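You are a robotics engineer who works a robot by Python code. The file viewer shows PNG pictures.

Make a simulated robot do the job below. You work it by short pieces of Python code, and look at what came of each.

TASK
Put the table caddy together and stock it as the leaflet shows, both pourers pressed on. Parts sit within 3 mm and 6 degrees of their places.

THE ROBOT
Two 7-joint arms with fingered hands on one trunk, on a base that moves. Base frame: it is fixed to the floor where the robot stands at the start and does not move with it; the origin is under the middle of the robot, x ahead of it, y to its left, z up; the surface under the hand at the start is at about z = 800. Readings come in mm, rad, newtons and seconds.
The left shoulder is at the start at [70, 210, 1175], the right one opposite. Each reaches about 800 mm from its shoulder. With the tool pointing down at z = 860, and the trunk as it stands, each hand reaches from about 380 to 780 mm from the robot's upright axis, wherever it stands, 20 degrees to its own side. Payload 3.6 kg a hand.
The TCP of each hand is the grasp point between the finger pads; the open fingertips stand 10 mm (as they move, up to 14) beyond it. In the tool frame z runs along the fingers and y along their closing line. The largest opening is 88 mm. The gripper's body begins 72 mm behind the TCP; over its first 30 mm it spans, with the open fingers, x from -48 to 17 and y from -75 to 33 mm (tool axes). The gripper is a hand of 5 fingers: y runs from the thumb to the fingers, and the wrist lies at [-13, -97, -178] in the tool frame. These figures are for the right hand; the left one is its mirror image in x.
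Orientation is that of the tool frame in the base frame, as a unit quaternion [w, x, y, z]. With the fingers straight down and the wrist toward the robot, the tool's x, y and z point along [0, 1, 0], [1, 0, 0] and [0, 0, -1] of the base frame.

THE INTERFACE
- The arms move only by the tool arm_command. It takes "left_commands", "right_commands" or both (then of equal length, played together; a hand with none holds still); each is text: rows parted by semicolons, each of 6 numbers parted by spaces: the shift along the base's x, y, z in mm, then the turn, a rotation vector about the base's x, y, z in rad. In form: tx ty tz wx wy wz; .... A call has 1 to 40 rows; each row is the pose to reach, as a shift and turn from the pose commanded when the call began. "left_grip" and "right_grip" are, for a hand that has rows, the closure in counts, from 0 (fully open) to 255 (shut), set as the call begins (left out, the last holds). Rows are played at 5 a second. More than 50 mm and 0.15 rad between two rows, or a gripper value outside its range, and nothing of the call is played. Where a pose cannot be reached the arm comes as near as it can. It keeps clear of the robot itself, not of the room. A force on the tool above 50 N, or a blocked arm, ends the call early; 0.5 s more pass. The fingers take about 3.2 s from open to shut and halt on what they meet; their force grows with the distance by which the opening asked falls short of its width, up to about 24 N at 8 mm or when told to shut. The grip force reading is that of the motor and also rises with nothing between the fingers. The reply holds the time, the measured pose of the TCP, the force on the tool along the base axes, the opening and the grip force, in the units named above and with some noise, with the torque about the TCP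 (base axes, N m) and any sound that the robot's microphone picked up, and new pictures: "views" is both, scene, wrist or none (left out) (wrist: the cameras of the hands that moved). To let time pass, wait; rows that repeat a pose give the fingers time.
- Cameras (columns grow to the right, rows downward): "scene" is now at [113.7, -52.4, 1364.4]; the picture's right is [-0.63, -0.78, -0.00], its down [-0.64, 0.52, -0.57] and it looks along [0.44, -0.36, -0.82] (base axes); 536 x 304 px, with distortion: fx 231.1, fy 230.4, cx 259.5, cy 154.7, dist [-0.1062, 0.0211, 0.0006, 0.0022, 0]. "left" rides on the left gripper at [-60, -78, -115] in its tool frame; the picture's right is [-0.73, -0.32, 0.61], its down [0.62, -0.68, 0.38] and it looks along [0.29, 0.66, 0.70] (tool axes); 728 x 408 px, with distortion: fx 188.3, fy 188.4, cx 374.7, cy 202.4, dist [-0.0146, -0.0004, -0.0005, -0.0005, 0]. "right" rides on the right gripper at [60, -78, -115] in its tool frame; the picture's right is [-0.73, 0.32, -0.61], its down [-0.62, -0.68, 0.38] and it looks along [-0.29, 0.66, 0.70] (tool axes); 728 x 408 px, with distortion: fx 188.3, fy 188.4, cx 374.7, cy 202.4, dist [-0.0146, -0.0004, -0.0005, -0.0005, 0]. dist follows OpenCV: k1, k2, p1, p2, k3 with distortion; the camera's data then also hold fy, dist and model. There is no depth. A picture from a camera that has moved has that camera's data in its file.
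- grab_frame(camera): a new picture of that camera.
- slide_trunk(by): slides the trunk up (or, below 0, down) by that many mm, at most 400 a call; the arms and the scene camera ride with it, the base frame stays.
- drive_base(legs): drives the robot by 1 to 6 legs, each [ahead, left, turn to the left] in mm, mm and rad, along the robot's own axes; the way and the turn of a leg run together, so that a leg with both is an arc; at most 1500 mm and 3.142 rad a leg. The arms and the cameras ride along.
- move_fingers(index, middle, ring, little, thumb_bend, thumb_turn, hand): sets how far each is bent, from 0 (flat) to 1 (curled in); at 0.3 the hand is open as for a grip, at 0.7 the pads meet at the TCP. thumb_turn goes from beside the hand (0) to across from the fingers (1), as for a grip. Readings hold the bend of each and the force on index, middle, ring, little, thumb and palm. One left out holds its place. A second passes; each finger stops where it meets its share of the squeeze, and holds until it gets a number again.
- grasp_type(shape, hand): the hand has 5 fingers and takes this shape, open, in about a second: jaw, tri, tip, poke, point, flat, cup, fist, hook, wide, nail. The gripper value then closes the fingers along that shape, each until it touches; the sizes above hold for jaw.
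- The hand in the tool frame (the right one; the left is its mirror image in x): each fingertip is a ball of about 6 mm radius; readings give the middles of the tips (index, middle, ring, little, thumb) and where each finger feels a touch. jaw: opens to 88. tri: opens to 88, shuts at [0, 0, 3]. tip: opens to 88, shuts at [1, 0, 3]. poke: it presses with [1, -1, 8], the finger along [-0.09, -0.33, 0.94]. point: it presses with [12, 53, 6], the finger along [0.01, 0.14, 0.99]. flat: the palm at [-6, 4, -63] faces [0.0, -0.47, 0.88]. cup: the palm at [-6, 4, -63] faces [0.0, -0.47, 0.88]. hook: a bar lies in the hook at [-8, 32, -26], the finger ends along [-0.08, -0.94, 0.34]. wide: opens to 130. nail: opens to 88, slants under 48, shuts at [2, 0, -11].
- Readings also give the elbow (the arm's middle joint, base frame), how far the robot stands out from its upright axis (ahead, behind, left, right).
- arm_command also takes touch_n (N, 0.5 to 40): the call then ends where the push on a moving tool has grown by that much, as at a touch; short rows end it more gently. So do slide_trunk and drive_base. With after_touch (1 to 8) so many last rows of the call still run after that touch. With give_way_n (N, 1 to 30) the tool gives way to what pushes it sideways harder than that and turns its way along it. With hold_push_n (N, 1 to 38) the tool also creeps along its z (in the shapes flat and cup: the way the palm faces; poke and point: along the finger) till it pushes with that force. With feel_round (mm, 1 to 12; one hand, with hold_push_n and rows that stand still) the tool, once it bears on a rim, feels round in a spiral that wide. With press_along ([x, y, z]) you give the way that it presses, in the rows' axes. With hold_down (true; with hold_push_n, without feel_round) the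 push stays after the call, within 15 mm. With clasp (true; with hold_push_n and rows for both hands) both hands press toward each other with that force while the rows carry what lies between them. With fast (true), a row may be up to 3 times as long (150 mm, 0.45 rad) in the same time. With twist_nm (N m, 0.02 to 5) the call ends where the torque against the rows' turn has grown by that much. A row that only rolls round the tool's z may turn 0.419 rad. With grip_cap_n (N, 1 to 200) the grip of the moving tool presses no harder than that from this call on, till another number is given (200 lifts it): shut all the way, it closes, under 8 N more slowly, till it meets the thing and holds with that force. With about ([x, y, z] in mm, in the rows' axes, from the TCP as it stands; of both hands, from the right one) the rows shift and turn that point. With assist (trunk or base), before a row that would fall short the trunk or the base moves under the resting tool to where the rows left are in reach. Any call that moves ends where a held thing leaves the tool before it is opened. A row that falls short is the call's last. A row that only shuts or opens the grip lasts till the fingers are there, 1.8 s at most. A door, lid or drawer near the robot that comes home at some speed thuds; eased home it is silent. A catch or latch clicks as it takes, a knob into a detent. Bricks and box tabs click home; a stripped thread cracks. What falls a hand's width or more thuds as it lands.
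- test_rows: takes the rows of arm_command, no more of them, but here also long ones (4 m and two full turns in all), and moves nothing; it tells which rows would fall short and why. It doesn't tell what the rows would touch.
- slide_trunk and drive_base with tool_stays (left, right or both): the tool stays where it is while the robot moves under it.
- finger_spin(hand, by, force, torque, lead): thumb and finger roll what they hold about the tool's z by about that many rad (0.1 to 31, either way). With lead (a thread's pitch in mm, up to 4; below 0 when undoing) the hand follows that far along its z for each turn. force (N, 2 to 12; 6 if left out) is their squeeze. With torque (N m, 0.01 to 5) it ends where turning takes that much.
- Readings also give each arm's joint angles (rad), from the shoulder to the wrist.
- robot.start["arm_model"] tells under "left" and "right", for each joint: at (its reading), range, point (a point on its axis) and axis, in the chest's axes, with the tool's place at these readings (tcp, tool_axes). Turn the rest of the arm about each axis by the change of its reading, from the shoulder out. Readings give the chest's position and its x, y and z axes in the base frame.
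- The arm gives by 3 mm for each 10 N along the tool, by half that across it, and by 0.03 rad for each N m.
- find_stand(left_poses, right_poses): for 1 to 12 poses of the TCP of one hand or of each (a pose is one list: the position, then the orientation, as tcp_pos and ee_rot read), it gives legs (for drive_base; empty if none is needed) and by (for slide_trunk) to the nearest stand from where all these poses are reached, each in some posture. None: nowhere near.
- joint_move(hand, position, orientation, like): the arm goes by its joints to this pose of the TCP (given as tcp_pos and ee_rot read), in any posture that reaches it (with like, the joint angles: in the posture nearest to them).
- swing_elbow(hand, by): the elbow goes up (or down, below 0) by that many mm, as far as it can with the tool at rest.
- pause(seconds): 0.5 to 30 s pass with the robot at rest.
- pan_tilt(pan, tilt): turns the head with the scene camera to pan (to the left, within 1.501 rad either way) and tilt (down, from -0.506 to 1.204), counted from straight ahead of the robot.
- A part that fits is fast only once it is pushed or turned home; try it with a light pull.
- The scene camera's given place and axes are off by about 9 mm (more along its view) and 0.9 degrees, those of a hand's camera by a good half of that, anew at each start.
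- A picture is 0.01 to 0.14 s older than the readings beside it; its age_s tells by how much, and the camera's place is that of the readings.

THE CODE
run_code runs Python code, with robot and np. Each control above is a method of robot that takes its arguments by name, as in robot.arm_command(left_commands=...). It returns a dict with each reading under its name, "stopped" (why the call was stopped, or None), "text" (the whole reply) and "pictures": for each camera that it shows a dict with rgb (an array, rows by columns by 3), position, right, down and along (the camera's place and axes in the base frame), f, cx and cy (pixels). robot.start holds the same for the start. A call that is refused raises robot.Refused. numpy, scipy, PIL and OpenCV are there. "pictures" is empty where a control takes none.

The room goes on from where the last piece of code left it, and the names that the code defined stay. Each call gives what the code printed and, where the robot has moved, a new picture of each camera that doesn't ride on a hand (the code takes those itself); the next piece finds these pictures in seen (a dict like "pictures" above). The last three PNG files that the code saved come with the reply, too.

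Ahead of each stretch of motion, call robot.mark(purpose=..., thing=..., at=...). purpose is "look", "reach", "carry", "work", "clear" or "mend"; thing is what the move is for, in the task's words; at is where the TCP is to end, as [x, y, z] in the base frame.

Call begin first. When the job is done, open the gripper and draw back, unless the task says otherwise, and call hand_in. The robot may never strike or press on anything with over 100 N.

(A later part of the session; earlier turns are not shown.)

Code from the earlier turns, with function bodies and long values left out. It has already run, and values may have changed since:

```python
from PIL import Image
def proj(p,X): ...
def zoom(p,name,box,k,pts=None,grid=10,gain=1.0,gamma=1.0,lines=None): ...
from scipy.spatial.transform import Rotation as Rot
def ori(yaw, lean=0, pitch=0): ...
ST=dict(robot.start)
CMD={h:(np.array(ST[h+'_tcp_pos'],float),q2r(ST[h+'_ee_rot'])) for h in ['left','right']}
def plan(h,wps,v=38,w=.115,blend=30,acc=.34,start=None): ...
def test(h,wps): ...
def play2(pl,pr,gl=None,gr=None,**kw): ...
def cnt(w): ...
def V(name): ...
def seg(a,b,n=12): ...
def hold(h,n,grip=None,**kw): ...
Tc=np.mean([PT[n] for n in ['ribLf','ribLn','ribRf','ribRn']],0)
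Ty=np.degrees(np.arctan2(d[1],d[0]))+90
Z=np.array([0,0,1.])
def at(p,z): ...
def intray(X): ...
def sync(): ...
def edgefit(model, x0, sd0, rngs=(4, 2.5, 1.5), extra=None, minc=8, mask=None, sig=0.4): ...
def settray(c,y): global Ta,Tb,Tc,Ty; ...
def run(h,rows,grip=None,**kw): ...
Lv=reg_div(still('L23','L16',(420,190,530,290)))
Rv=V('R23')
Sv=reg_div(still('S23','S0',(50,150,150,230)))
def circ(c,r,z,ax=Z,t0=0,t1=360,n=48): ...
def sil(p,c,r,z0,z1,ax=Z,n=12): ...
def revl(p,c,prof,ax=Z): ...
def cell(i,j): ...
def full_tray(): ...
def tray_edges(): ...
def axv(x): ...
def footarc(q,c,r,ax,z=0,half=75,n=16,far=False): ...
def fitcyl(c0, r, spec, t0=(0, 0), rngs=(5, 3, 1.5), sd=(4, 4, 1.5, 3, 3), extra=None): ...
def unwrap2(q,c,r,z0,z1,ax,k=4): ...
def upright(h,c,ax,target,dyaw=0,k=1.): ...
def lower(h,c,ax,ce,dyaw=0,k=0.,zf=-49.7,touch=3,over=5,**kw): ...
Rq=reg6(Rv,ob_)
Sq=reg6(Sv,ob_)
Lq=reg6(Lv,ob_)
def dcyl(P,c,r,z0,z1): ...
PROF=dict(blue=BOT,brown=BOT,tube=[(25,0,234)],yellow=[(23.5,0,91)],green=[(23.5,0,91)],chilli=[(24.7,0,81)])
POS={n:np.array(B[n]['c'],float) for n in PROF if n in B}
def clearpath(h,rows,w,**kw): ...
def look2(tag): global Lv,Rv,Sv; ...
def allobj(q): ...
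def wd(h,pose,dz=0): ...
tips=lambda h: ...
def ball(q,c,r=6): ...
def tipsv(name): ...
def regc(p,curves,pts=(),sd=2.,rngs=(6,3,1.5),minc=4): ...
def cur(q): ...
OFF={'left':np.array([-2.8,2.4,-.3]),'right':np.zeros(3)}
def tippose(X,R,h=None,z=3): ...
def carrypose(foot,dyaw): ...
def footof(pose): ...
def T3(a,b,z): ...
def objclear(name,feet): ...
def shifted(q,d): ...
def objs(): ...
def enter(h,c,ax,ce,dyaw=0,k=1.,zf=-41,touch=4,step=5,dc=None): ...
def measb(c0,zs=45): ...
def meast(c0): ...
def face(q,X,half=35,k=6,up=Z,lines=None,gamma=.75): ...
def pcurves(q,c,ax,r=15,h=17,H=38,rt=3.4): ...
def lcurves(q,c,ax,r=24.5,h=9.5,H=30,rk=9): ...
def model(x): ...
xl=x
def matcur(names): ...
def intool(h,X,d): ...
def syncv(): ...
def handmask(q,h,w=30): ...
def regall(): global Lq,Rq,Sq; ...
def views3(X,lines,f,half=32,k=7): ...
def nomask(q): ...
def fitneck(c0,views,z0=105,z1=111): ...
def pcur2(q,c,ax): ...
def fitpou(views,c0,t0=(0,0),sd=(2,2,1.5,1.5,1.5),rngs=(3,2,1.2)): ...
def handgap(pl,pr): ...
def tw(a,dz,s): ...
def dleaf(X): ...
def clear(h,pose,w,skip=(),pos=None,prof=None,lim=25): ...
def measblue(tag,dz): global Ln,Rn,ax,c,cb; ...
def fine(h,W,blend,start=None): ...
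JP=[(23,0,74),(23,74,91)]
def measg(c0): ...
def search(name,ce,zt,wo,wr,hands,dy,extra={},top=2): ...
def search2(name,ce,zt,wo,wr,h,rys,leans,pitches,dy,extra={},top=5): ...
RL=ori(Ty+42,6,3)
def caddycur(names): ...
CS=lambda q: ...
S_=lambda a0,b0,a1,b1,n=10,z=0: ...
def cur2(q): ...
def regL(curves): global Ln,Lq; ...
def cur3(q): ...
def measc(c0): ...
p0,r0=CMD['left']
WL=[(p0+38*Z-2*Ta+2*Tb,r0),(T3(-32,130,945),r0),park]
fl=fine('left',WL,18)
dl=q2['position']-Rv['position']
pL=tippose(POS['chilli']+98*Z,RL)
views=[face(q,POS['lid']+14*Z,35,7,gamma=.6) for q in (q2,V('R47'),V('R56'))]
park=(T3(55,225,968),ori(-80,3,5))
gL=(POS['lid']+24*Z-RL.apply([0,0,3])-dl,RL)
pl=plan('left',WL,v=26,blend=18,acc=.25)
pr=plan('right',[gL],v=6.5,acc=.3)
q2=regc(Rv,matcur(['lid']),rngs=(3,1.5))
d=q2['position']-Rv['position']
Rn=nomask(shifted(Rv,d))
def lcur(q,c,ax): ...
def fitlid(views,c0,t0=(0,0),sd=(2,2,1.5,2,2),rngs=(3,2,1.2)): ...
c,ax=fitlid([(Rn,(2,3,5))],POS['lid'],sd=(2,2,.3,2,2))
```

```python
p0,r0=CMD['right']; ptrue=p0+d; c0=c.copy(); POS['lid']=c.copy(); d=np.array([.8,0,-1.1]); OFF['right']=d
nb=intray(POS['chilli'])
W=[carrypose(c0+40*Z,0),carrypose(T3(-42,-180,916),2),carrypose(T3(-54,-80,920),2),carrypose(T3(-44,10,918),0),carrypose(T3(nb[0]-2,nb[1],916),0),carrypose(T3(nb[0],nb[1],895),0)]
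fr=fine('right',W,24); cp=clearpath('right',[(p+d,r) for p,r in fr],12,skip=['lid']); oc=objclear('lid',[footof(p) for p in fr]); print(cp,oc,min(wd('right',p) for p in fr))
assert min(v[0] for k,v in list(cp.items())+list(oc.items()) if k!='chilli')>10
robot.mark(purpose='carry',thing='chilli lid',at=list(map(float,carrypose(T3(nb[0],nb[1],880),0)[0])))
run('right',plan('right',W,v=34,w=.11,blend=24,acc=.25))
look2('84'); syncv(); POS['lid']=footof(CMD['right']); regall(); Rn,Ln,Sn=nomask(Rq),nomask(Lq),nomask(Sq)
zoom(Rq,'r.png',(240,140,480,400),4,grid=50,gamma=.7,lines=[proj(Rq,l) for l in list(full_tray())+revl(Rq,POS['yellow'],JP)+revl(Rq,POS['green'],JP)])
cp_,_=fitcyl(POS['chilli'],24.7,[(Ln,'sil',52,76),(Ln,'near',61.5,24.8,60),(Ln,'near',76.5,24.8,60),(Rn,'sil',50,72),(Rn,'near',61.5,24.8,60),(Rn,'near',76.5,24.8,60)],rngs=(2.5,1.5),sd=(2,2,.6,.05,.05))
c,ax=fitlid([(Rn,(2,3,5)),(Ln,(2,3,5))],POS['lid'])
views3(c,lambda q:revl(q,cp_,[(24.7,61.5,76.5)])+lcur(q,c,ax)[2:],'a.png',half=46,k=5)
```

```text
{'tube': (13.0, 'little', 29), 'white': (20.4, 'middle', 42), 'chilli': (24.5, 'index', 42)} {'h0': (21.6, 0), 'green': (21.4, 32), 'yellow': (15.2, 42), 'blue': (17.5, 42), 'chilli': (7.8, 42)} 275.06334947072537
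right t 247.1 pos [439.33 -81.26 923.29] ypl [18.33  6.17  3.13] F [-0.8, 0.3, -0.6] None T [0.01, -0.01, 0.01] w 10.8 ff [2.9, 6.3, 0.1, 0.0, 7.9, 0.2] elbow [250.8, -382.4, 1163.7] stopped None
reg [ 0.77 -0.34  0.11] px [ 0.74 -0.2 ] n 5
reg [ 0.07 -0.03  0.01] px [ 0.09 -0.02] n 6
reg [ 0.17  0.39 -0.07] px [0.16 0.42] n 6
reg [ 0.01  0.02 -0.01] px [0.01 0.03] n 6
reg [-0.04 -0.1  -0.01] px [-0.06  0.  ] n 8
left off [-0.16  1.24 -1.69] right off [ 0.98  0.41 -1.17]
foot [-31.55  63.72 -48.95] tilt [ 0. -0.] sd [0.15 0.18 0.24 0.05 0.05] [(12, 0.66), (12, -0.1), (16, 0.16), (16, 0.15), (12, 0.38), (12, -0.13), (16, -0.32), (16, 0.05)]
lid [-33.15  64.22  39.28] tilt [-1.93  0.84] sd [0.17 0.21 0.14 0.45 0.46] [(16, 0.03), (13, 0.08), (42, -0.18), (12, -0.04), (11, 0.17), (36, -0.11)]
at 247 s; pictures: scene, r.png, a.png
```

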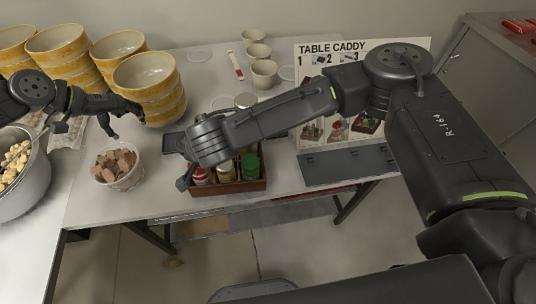

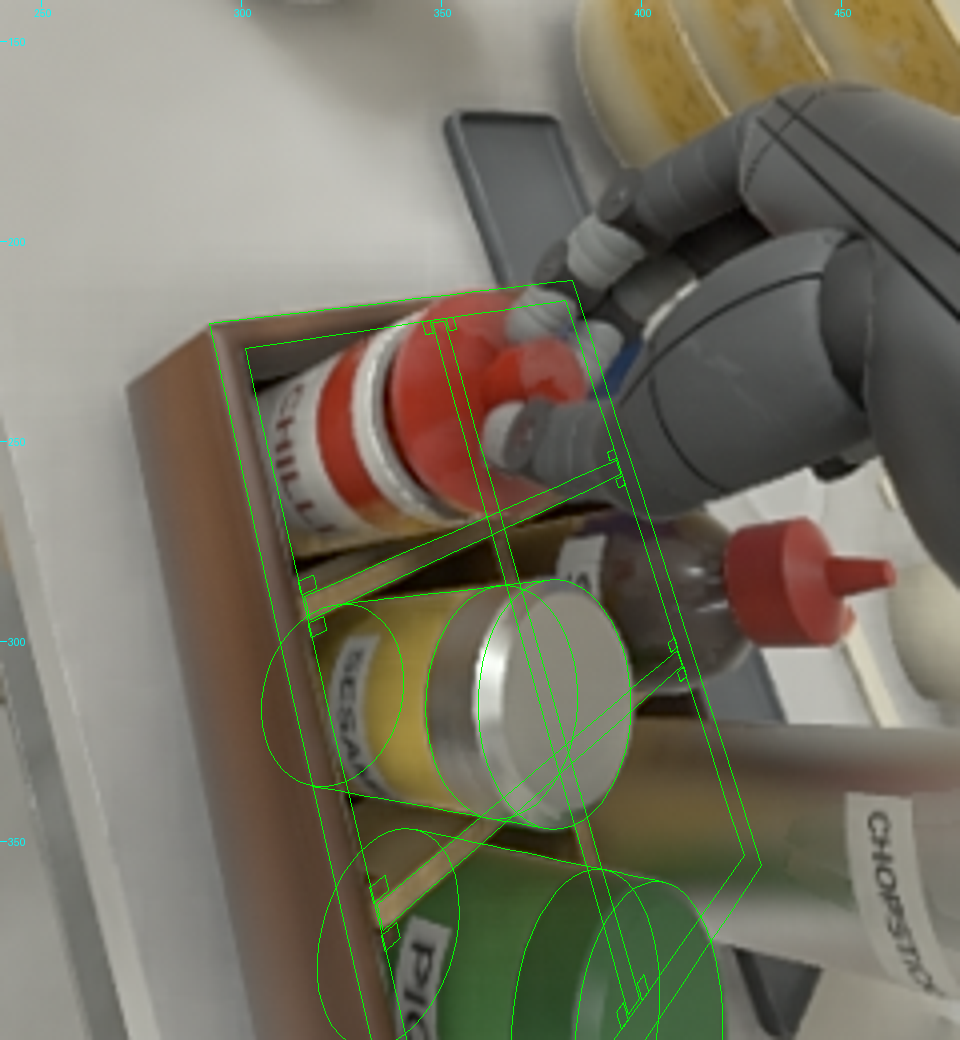

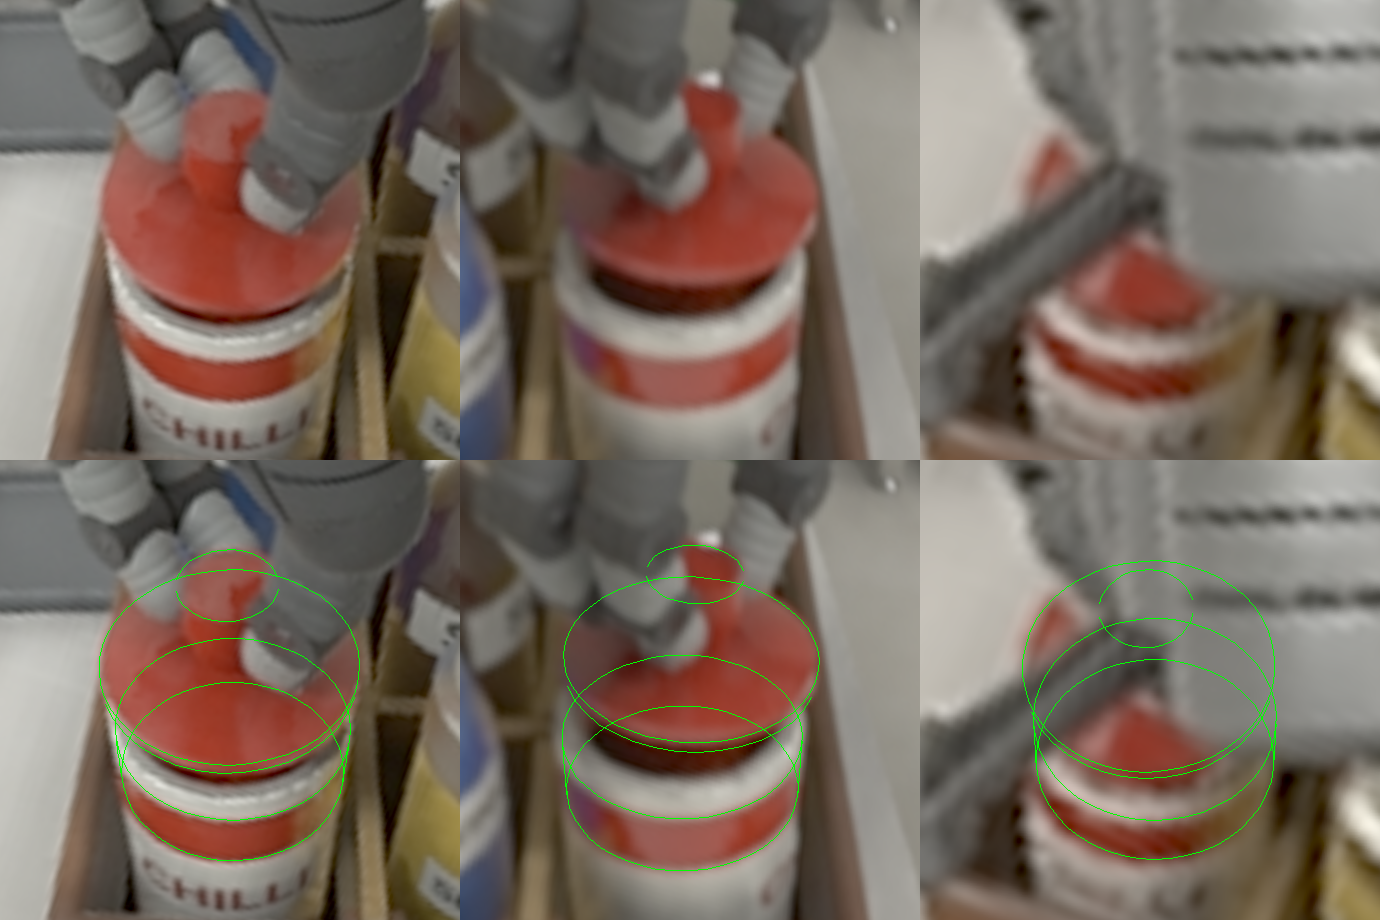

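```python
POS['chilli']=at(cp_,Tc[2]-49.7)
syncv(); p,r=CMD['right']; t=upright('right',c,ax,at(cp_,c[2]),0,.75)
rows=[]
for dz in (1.5,3,5,7,9,11,12.5,14,15,16,17,18,19,20):
    s=min(1,dz/5); rows.append((p+(t[0]-p)*s-dz*Z,Rot.from_rotvec(s*(t[1]*r.inv()).as_rotvec())*r))
run('right',rows,touch_n=2.5); print('went',CMD['right'][0]-p)
look2('85'); syncv(); POS['lid']=at(cp_,c[2]+CMD['right'][0][2]-p[2]); regall(); Rn,Ln,Sn=nomask(Rq),nomask(Lq),nomask(Sq)
cp_,_=fitcyl(POS['chilli'],24.7,[(Ln,'sil',52,76),(Ln,'near',61.5,24.8,60),(Ln,'near',76.5,24.8,60),(Rn,'sil',50,72),(Rn,'near',61.5,24.8,60),(Rn,'near',76.5,24.8,60)],rngs=(2,1.2),sd=(2,2,.6,.05,.05))
c,ax=fitlid([(Rn,(2,3,5)),(Ln,(2,3,5))],POS['lid'])
views3(c+8*Z,lambda q:revl(q,cp_,[(24.7,61.5,76.5)])+lcur(q,c,ax)[2:],'a.png',half=46,k=5)
```

```text
right t 249.7 pos [440.59 -82.03 911.84] ypl [18.57  4.55  2.19] F [-0.6, -0.5, -0.7] None T [-0.03, 0.03, 0.02] w 11.4 ff [2.7, 5.7, 0.1, 0.0, 8.2, 0.0] elbow [246.2, -384.1, 1153.3] stopped stopped in row 11 (right hand): the force on the tool changed by as much as was asked; the commanded pose now lies on the row's line, as far along as the tool got
   >> stopped in row 11 (right hand): the force on the tool changed by as much as was asked; the commanded pose now lies on the row's line, as far along as the tool got
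went [  1.25  -0.78 -11.45]
reg [ 0.83 -0.36  0.11] px [ 0.8  -0.22] n 5
reg [ 0.11 -0.05  0.01] px [ 0.14 -0.04] n 5
reg [-0.04 -0.08 -0.  ] px [-0.03 -0.09] n 6
reg [-0.   -0.01 -0.  ] px [-0.   -0.01] n 6
reg [-0.04 -0.09 -0.01] px [-0.06  0.  ] n 9
left off [-0.06  1.19 -1.67] right off [ 0.76 -0.09 -1.1 ]
foot [-31.57  63.61 -48.72] tilt [ 0. -0.] sd [0.14 0.16 0.22 0.05 0.05] [(12, 0.29), (12, -0.1), (16, 0.1), (16, 0.13), (12, 0.17), (12, -0.16), (16, -0.08), (16, 0.18)]
lid [-31.68  62.86  27.37] tilt [0.6  1.28] sd [0.18 0.22 0.16 0.47 0.5 ] [(15, 0.02), (13, 0.09), (39, -0.2), (14, -0.01), (12, 0.15), (43, -0.05)]
at 250 s; pictures: scene, a.png
```

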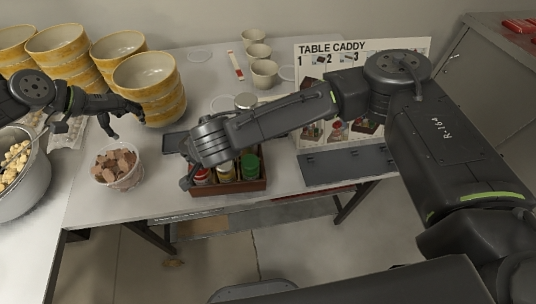

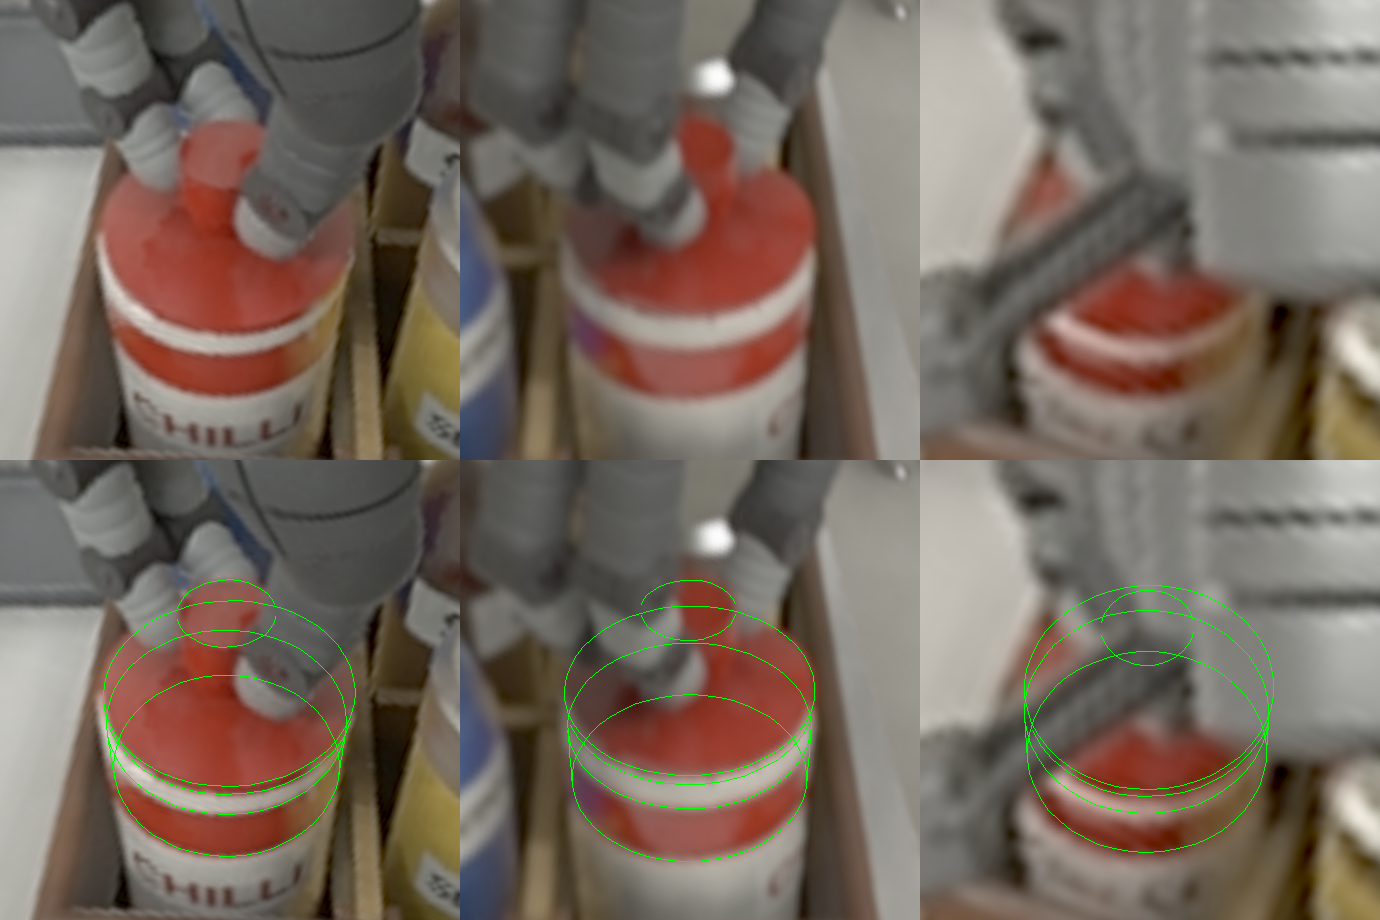

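```python
POS['lid']=at(cp_,c[2]-.8); syncv(); p0,r0=CMD['right']; d=OFF['right']
fin=(T3(-50,-215,1005),ori(Ty+58,5,0))
W=[(p0+45*Z-6*Ta,r0),(T3(-66,-20,990),ori(Ty+48,5,1)),(T3(-70,-120,1003),ori(Ty+55,5,0)),fin]
rows=plan('right',W,v=32,blend=20,acc=.3)
o={}
for i,pp in enumerate(rows):
    for n,v in clear('right',(pp[0]+d,pp[1]),min(88,30+5.5*(i+2))).items():
        if n not in o or v[0]<o[n][0]: o[n]=v+(i,)
print(o,min(wd('right',p) for p in rows),test('right',rows))
lp=(CMD['left'][0]+30*Z+25*Tb,CMD['left'][1]); print(clear('left',lp,88,lim=80))
```

```text
{'blue': (21.6, 'middle', 0), 'chilli': (23.7, 'thumb', 0), 'white': (16.4, 'middle', 0), 'lid': (10.5, 'index', 0)} 268.7384267089347 every row is in reach
right fingertips at the last pose, as now bent (base frame): [[321.0, -317.0, 1000.0], [328.0, -329.0, 1001.0], [322.0, -344.0, 1060.0], [325.0, -353.0, 1065.0], [305.0, -336.0, 1000.0]]
{}
at 250 s; pictures: scene
```

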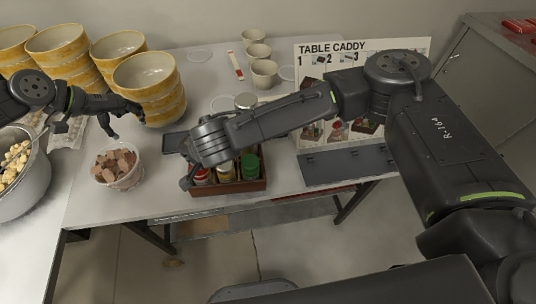

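```python
robot.mark(purpose='clear',thing='chilli lid',at=list(map(float,fin[0])))
hold('right',1,grip=cnt(28),quiet=True)
pr=plan('right',W,v=32,blend=20,acc=.3); pl=plan('left',[lp],v=3.6,acc=.3)
play2(pl,pr,0,0); sync()
look2('86'); syncv(); regall(); Rn,Ln,Sn=nomask(Rq),nomask(Lq),nomask(Sq)
X=Tc+25*Z
Image.fromarray(face(Rq,X,125,4.4,gamma=.7)).save('r.png'); Image.fromarray(face(Lq,X,125,4.4,gamma=.7)).save('l.png'); Image.fromarray(face(Sq,X,135,4,gamma=.7)).save('s.png')
```

```text
left t 255.7 pos [594.4  55.1 996. ] yaw/lean/pitch [-80.13   3.05   4.69] F [0.2, -0.8, 0.3] T [0.01, -0.01, -0.01] w 83.0 ff [0.1, 0.1, 0.1, 0.0, 0.0, 0.0] elbow [381.1, 365.8, 1196.7] stopped None
right t 255.7 pos [ 316.2 -328.4 1003.6] yaw/lean/pitch [34.25  5.08 -0.04] F [-0.2, 1.1, -0.4] T [0.0, -0.02, -0.01] w 87.0 ff [0.1, 0.0, 0.0, 0.1, 0.1, 0.0] elbow [-20.0, -529.9, 1199.8] stopped None
reg [ 0.3  -0.13  0.04] px [ 0.28 -0.08] n 11
reg [ 0.02 -0.01  0.  ] px [ 0.03 -0.01] n 9
reg [0. 0. 0.] px [0. 0.] n 0
reg [0. 0. 0.] px [-0.  0.] n 0
reg [-0.06 -0.14 -0.01] px [-0.09  0.01] n 25
left off [-0.68  1.46 -1.76] right off [ 0.8  0.  -1.1]
at 256 s; pictures: scene, r.png, l.png, s.png
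```

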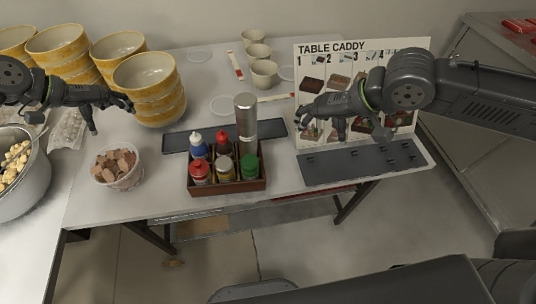

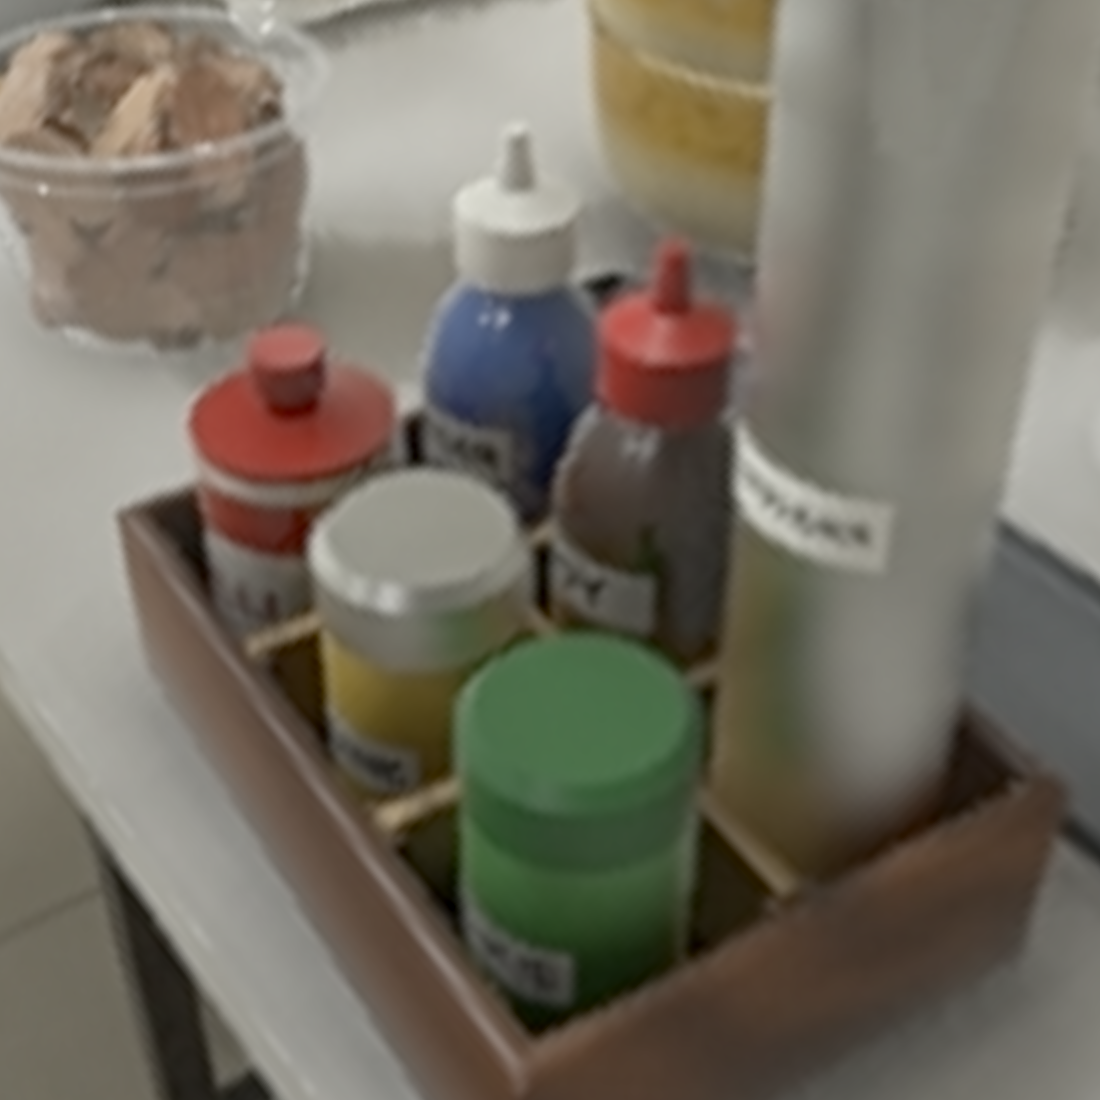

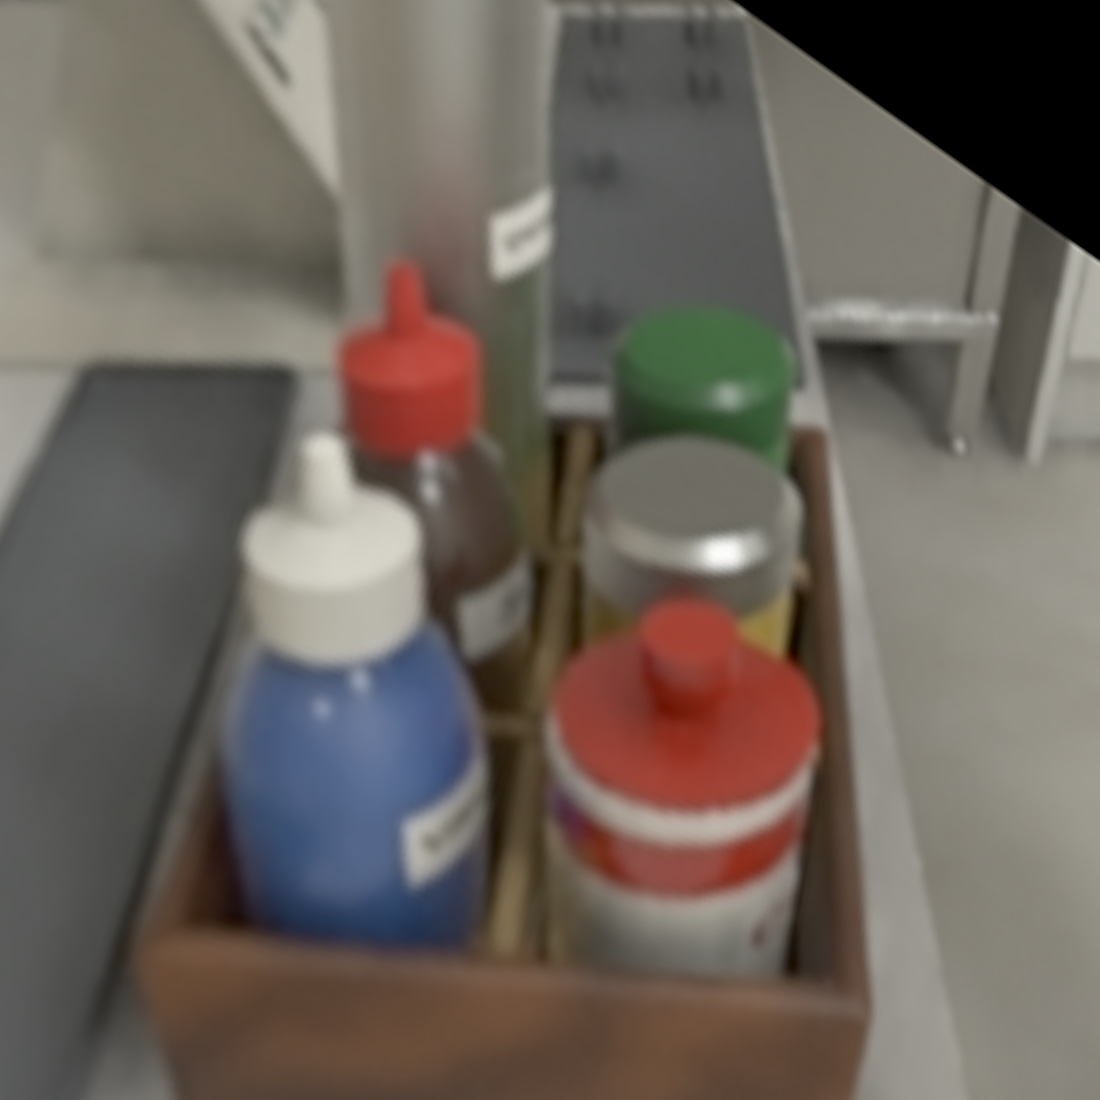

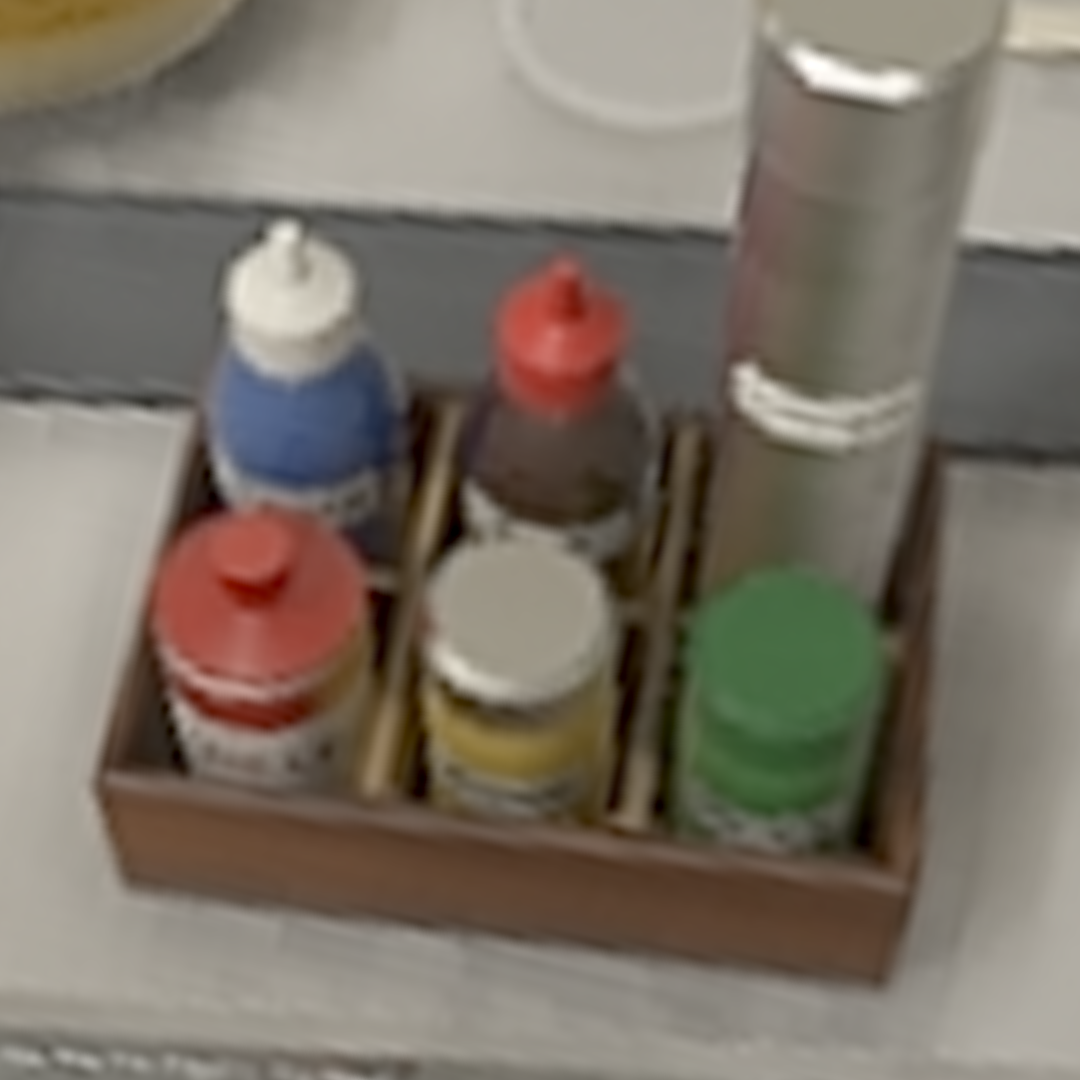

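```python
six=['blue','brown','tube','chilli','yellow','green']; ij=dict(blue=(1,1),brown=(1,0),tube=(1,-1),chilli=(-1,1),yellow=(-1,0),green=(-1,-1))
def visible(q,P,own=()):
    t=np.linspace(0,1,60)[1:]; ok=np.ones(len(P),bool); v=q['position']-P; v=v/np.linalg.norm(v,axis=1)[:,None]*240
    X=(P[:,None]+t[None,:,None]*v[:,None]).reshape(-1,3)
    for n in six+['red','white','lid']:
        if n in own: continue
        ok&=np.min([dcyl(X,POS[n],*p) for p in PROF[n]],0).reshape(len(P),-1).min(1)>3.5
    return ok
walls=[S_(s*61.85,b0,s*61.85,b1,8) for s in (-1,1) for b0,b1 in ((42,88),(-22,22),(-88,-42))]+[S_(a0,s*93.75,a1,s*93.75,8) for s in (-1,1) for a0,a1 in ((-56,-10),(10,56))]
def traycur(q):
    o=[]; pc=intray(q['position'])
    L=list(tray_edges())+[seg(T3(sa*68.3,sb*100.3,808),T3(sa*68.3,sb*100.3,851),8) for sa in (-1,1) for sb in (-1,1) if (sa*pc[0]>69)!=(sb*pc[1]>101)]
    for l in walls:
        m=intray(l.mean(0))
        if (abs(m[0])>60 and pc[0]*np.sign(m[0])>69) or (abs(m[1])>92 and pc[1]*np.sign(m[1])>101): L.append(l)
    for l in L:
        k=visible(q,l)
        if k.sum()>=3: o.append(l[k])
    return o
QS=[]
for q in (Rn,Ln,Sn):
    cv=traycur(q); QS.append(regc(q,lambda _:cv,sd=1.2,rngs=(2,1.2) if q['f']<200 else (1,.8)))
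F=lambda q,c,r,z,h=55,far=False:footarc(q,c,r,Z,z,h,far=far)
def shape(n,q,c):
    if n in('blue','brown'): return sil(q,c,25,62,78,Z,6)+pcur2(q,c+107.3*Z,Z)
    if n=='tube': return sil(q,c,25,70,225)
    if n=='chilli': return sil(q,c,24.7,58,78,Z,8)+[F(q,c,24.8,62.2),F(q,c,24.8,77.2)]
    return sil(q,c,23,58,86,Z,8)+[F(q,c,23.1,74),F(q,c,21,92,50,True)]
for n in six:
    own=[n]+{'blue':['white'],'brown':['red'],'chilli':['lid']}.get(n,[])
    K=[[visible(q,l,own) for l in shape(n,q,POS[n])] for q in QS]
    model=lambda x:[(q,l[k]) for q,kk in zip(QS,K) for l,k in zip(shape(n,q,x),kk) if k.sum()>=3]
    x,s,res=edgefit(model,POS[n],np.array([2,2,1.]),rngs=(1.5,1.),minc=4)
    print(n,'off the middle',(intray(x)-intray(cell(*ij[n])-49.7*Z)).round(1),'sd',s.round(2)); POS[n]=x
c,ax=fitlid([(q,(2,3,5)) for q in QS],POS['lid'],rngs=(1.5,1.)); print('lid vs pot',intray(c)-intray(POS['chilli']))
Image.fromarray(np.vstack([unwrap2(q,POS[n],r,z0,z1,Z,k=3) for n,r,z0,z1,q in [('blue',25,50,82,QS[0]),('blue',25,50,82,QS[1]),('brown',25,50,82,QS[0]),('brown',25,50,82,QS[1]),('tube',25,112,144,QS[0]),('tube',25,112,144,QS[1]),('chilli',24.7,30,62,QS[0]),('yellow',23,28,60,QS[0]),('green',23,28,60,QS[0])]])).save('u.png')
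zoom(Sv,'s.png',(0,0,536,304),3,grid=0,gamma=.8)
```

```text
cam really at + [ 0.91  0.27 -0.13] sd [0.69 0.64 0.99] [(3, -0.31), (4, 0.0), (8, 0.31), (8, -0.1), (8, 0.06), (7, -0.06), (8, -0.01), (8, -0.04), (8, -0.04)]
cam really at + [-0.17 -0.9   0.1 ] sd [0.7  0.6  0.78] [(5, -0.06), (5, 0.18), (8, -0.06), (8, -0.07), (8, -0.07), (8, -0.07), (8, 0.09), (8, -0.08), (8, 0.05)]
cam really at + [ 0.36 -0.23  0.08] sd [0.88 0.89 1.1 ] [(8, 0.0), (8, 0.0), (8, 0.0), (8, 0.0), (4, 0.02), (5, 0.01), (8, 0.02), (8, 0.01), (8, -0.05), (8, 0.09), (5, 0.07), (5, -0.06), (6, 0.0)]
blue off the middle [-0.2  1.2  0.8] sd [0.13 0.17 0.14]
brown off the middle [-1.3 -0.7  0.3] sd [0.15 0.18 0.14]
tube off the middle [-0.5 -0.5  0. ] sd [0.26 0.26 1.  ]
chilli off the middle [ 0.5 -0.6  0.9] sd [0.18 0.25 0.29]
yellow off the middle [0.5 0.2 1.2] sd [0.2  0.25 0.23]
green off the middle [-0.2  1.2  1. ] sd [0.23 0.24 0.25]
lid [-31.77  63.54  27.51] tilt [-0.33  0.58] sd [0.19 0.23 0.15 0.49 0.5 ] [(16, 0.04), (16, 0.03), (48, 0.03), (16, -0.04), (14, 0.04), (43, -0.03), (16, -0.01), (16, -0.12), (48, -0.01)]
lid vs pot [-0.09 -0.16 76.31]
at 256 s; pictures: u.png, s.png
```

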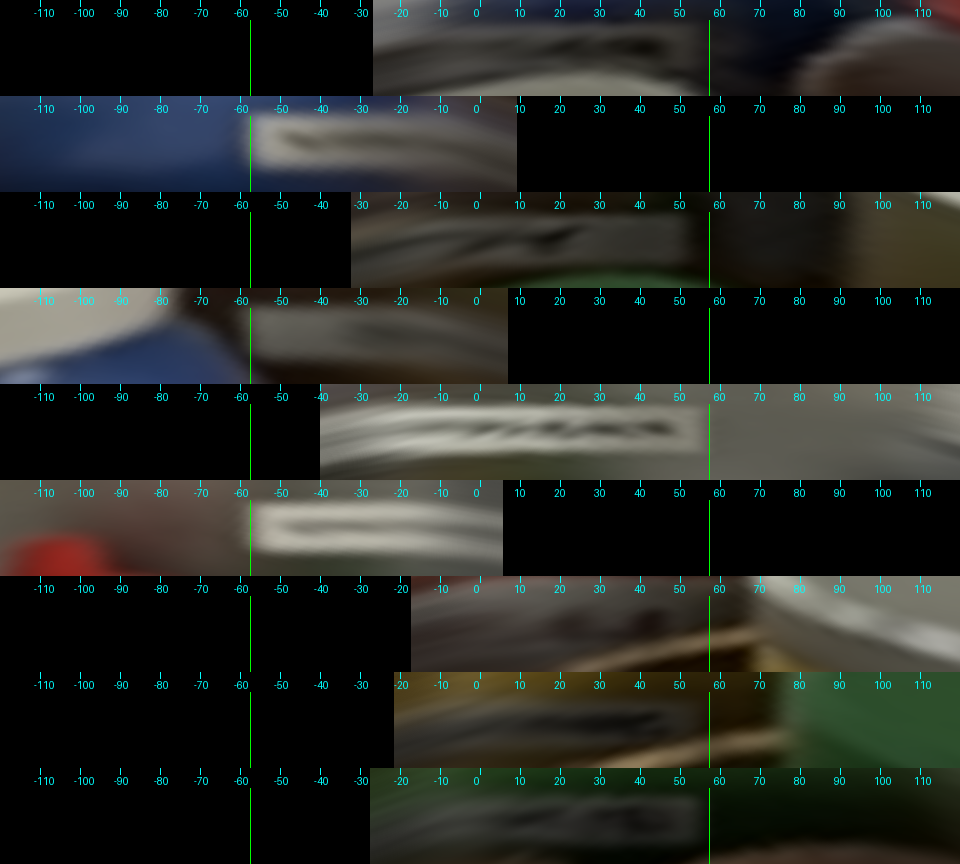

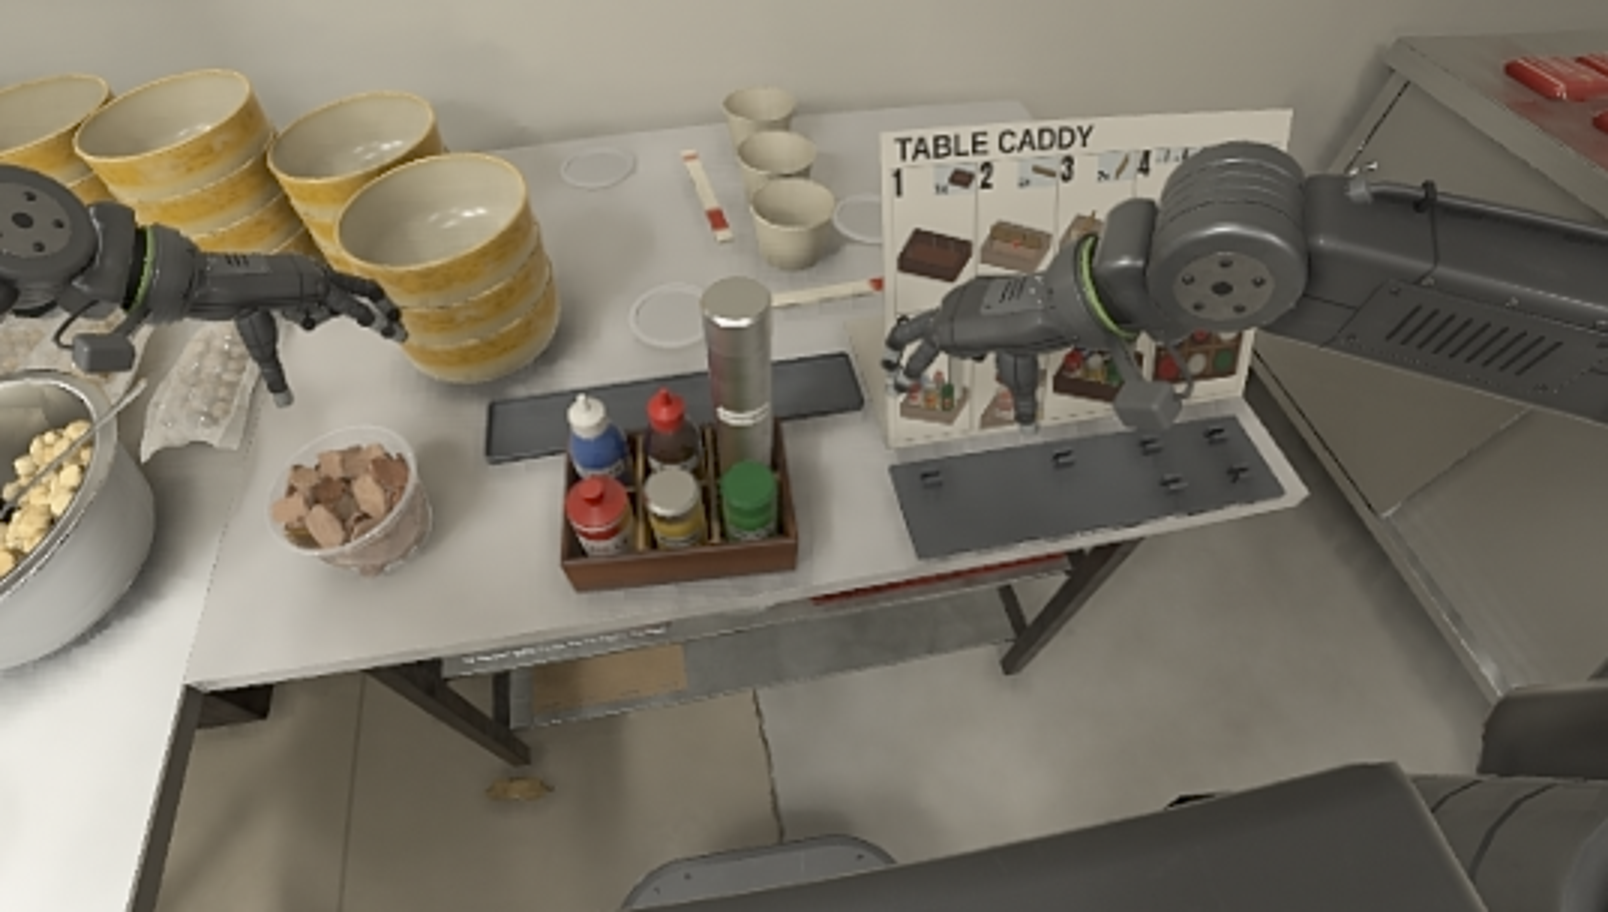

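```python
q82=shifted(V('L82'),np.array([-.06,1.19,-1.67])); q85=shifted(V('L85'),np.array([-.06,1.19,-1.67]))
def rimfit(q,c0):
    def model(x):
        c=x[:3]; return [(q,l) for l in sil(q,c,24.8,55,76)+[F(q,c,24.8,61.5),F(q,c,24.8,76.5),F(q,c,x[4],x[3],60),F(q,c,x[5],x[3],70,True),F(q,c,x[4],x[3]-.5,60,True)]]
    x,s,res=edgefit(model,np.r_[c0,81.5,20.5,24.3],np.array([1,1,1,2,1.5,.5]),rngs=(2,1.2),minc=4); print('rim',x[3:],s[3:],'foot',intray(x[:3]),res); return x
x=rimfit(q82,T3(-31.6,63.6,Tc[2]-48.7)); rimfit(shifted(V('R64'),np.array([.96,.13,-.89])),T3(137.2,-28.7,804))
# the lid's edge thickness, from when it lay on the mat
for n in ('R47','R56'):
    q=V(n)
    def model(x): return [(q,l) for l in [F(q,x[:3],25,9.5,80,True),F(q,x[:3],25,9.5,60),F(q,x[:3],25,x[3],60),F(q,x[:3],9.05,28.9,80,True),F(q,x[:3],9.05,28.9,80)]]
    y,s,res=edgefit(model,np.r_[at(xl,806),6.7],np.array([1.5,1.5,1.5,1.5]),rngs=(3,1.5,1),minc=3); print(n,'flange underside',y[3],s[3])
X=x[:3]+82*Z
Image.fromarray(np.hstack([face(q,X,36,6.5,gamma=.7) for q in (q82,q85,QS[0])])).save('a.png')
print('lid base over pot foot',intray(c)[2]-intray(x[:3])[2])
```

```text
rim [81.83 20.14 24.93] [0.34 0.21 0.31] foot [-31.8   64.37 -48.91] [(12, -0.05), (12, -0.05), (16, -0.02), (16, -0.02), (16, -0.1), (16, -0.2), (16, 0.09)]
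rim [81.85 19.96 24.7 ] [0.28 0.32 0.39] foot [136.76 -29.09 -51.65] [(12, 0.08), (12, -0.06), (16, -0.19), (16, 0.19), (16, -0.04), (16, -0.21), (16, 0.13)]
R47 flange underside 6.647080542861157 0.33086160658726194
R56 flange underside 9.42249901609095 0.2890073687313007
lid base over pot foot 76.41137382989814
at 256 s; pictures: a.png
```

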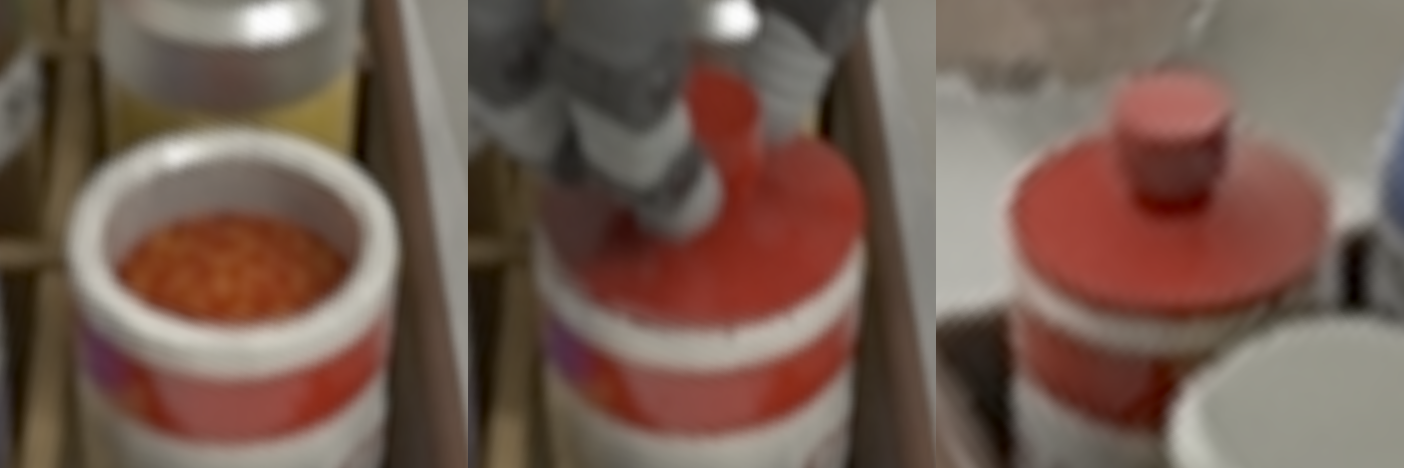

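Request:
hand_in()

```text
Handed in.
```

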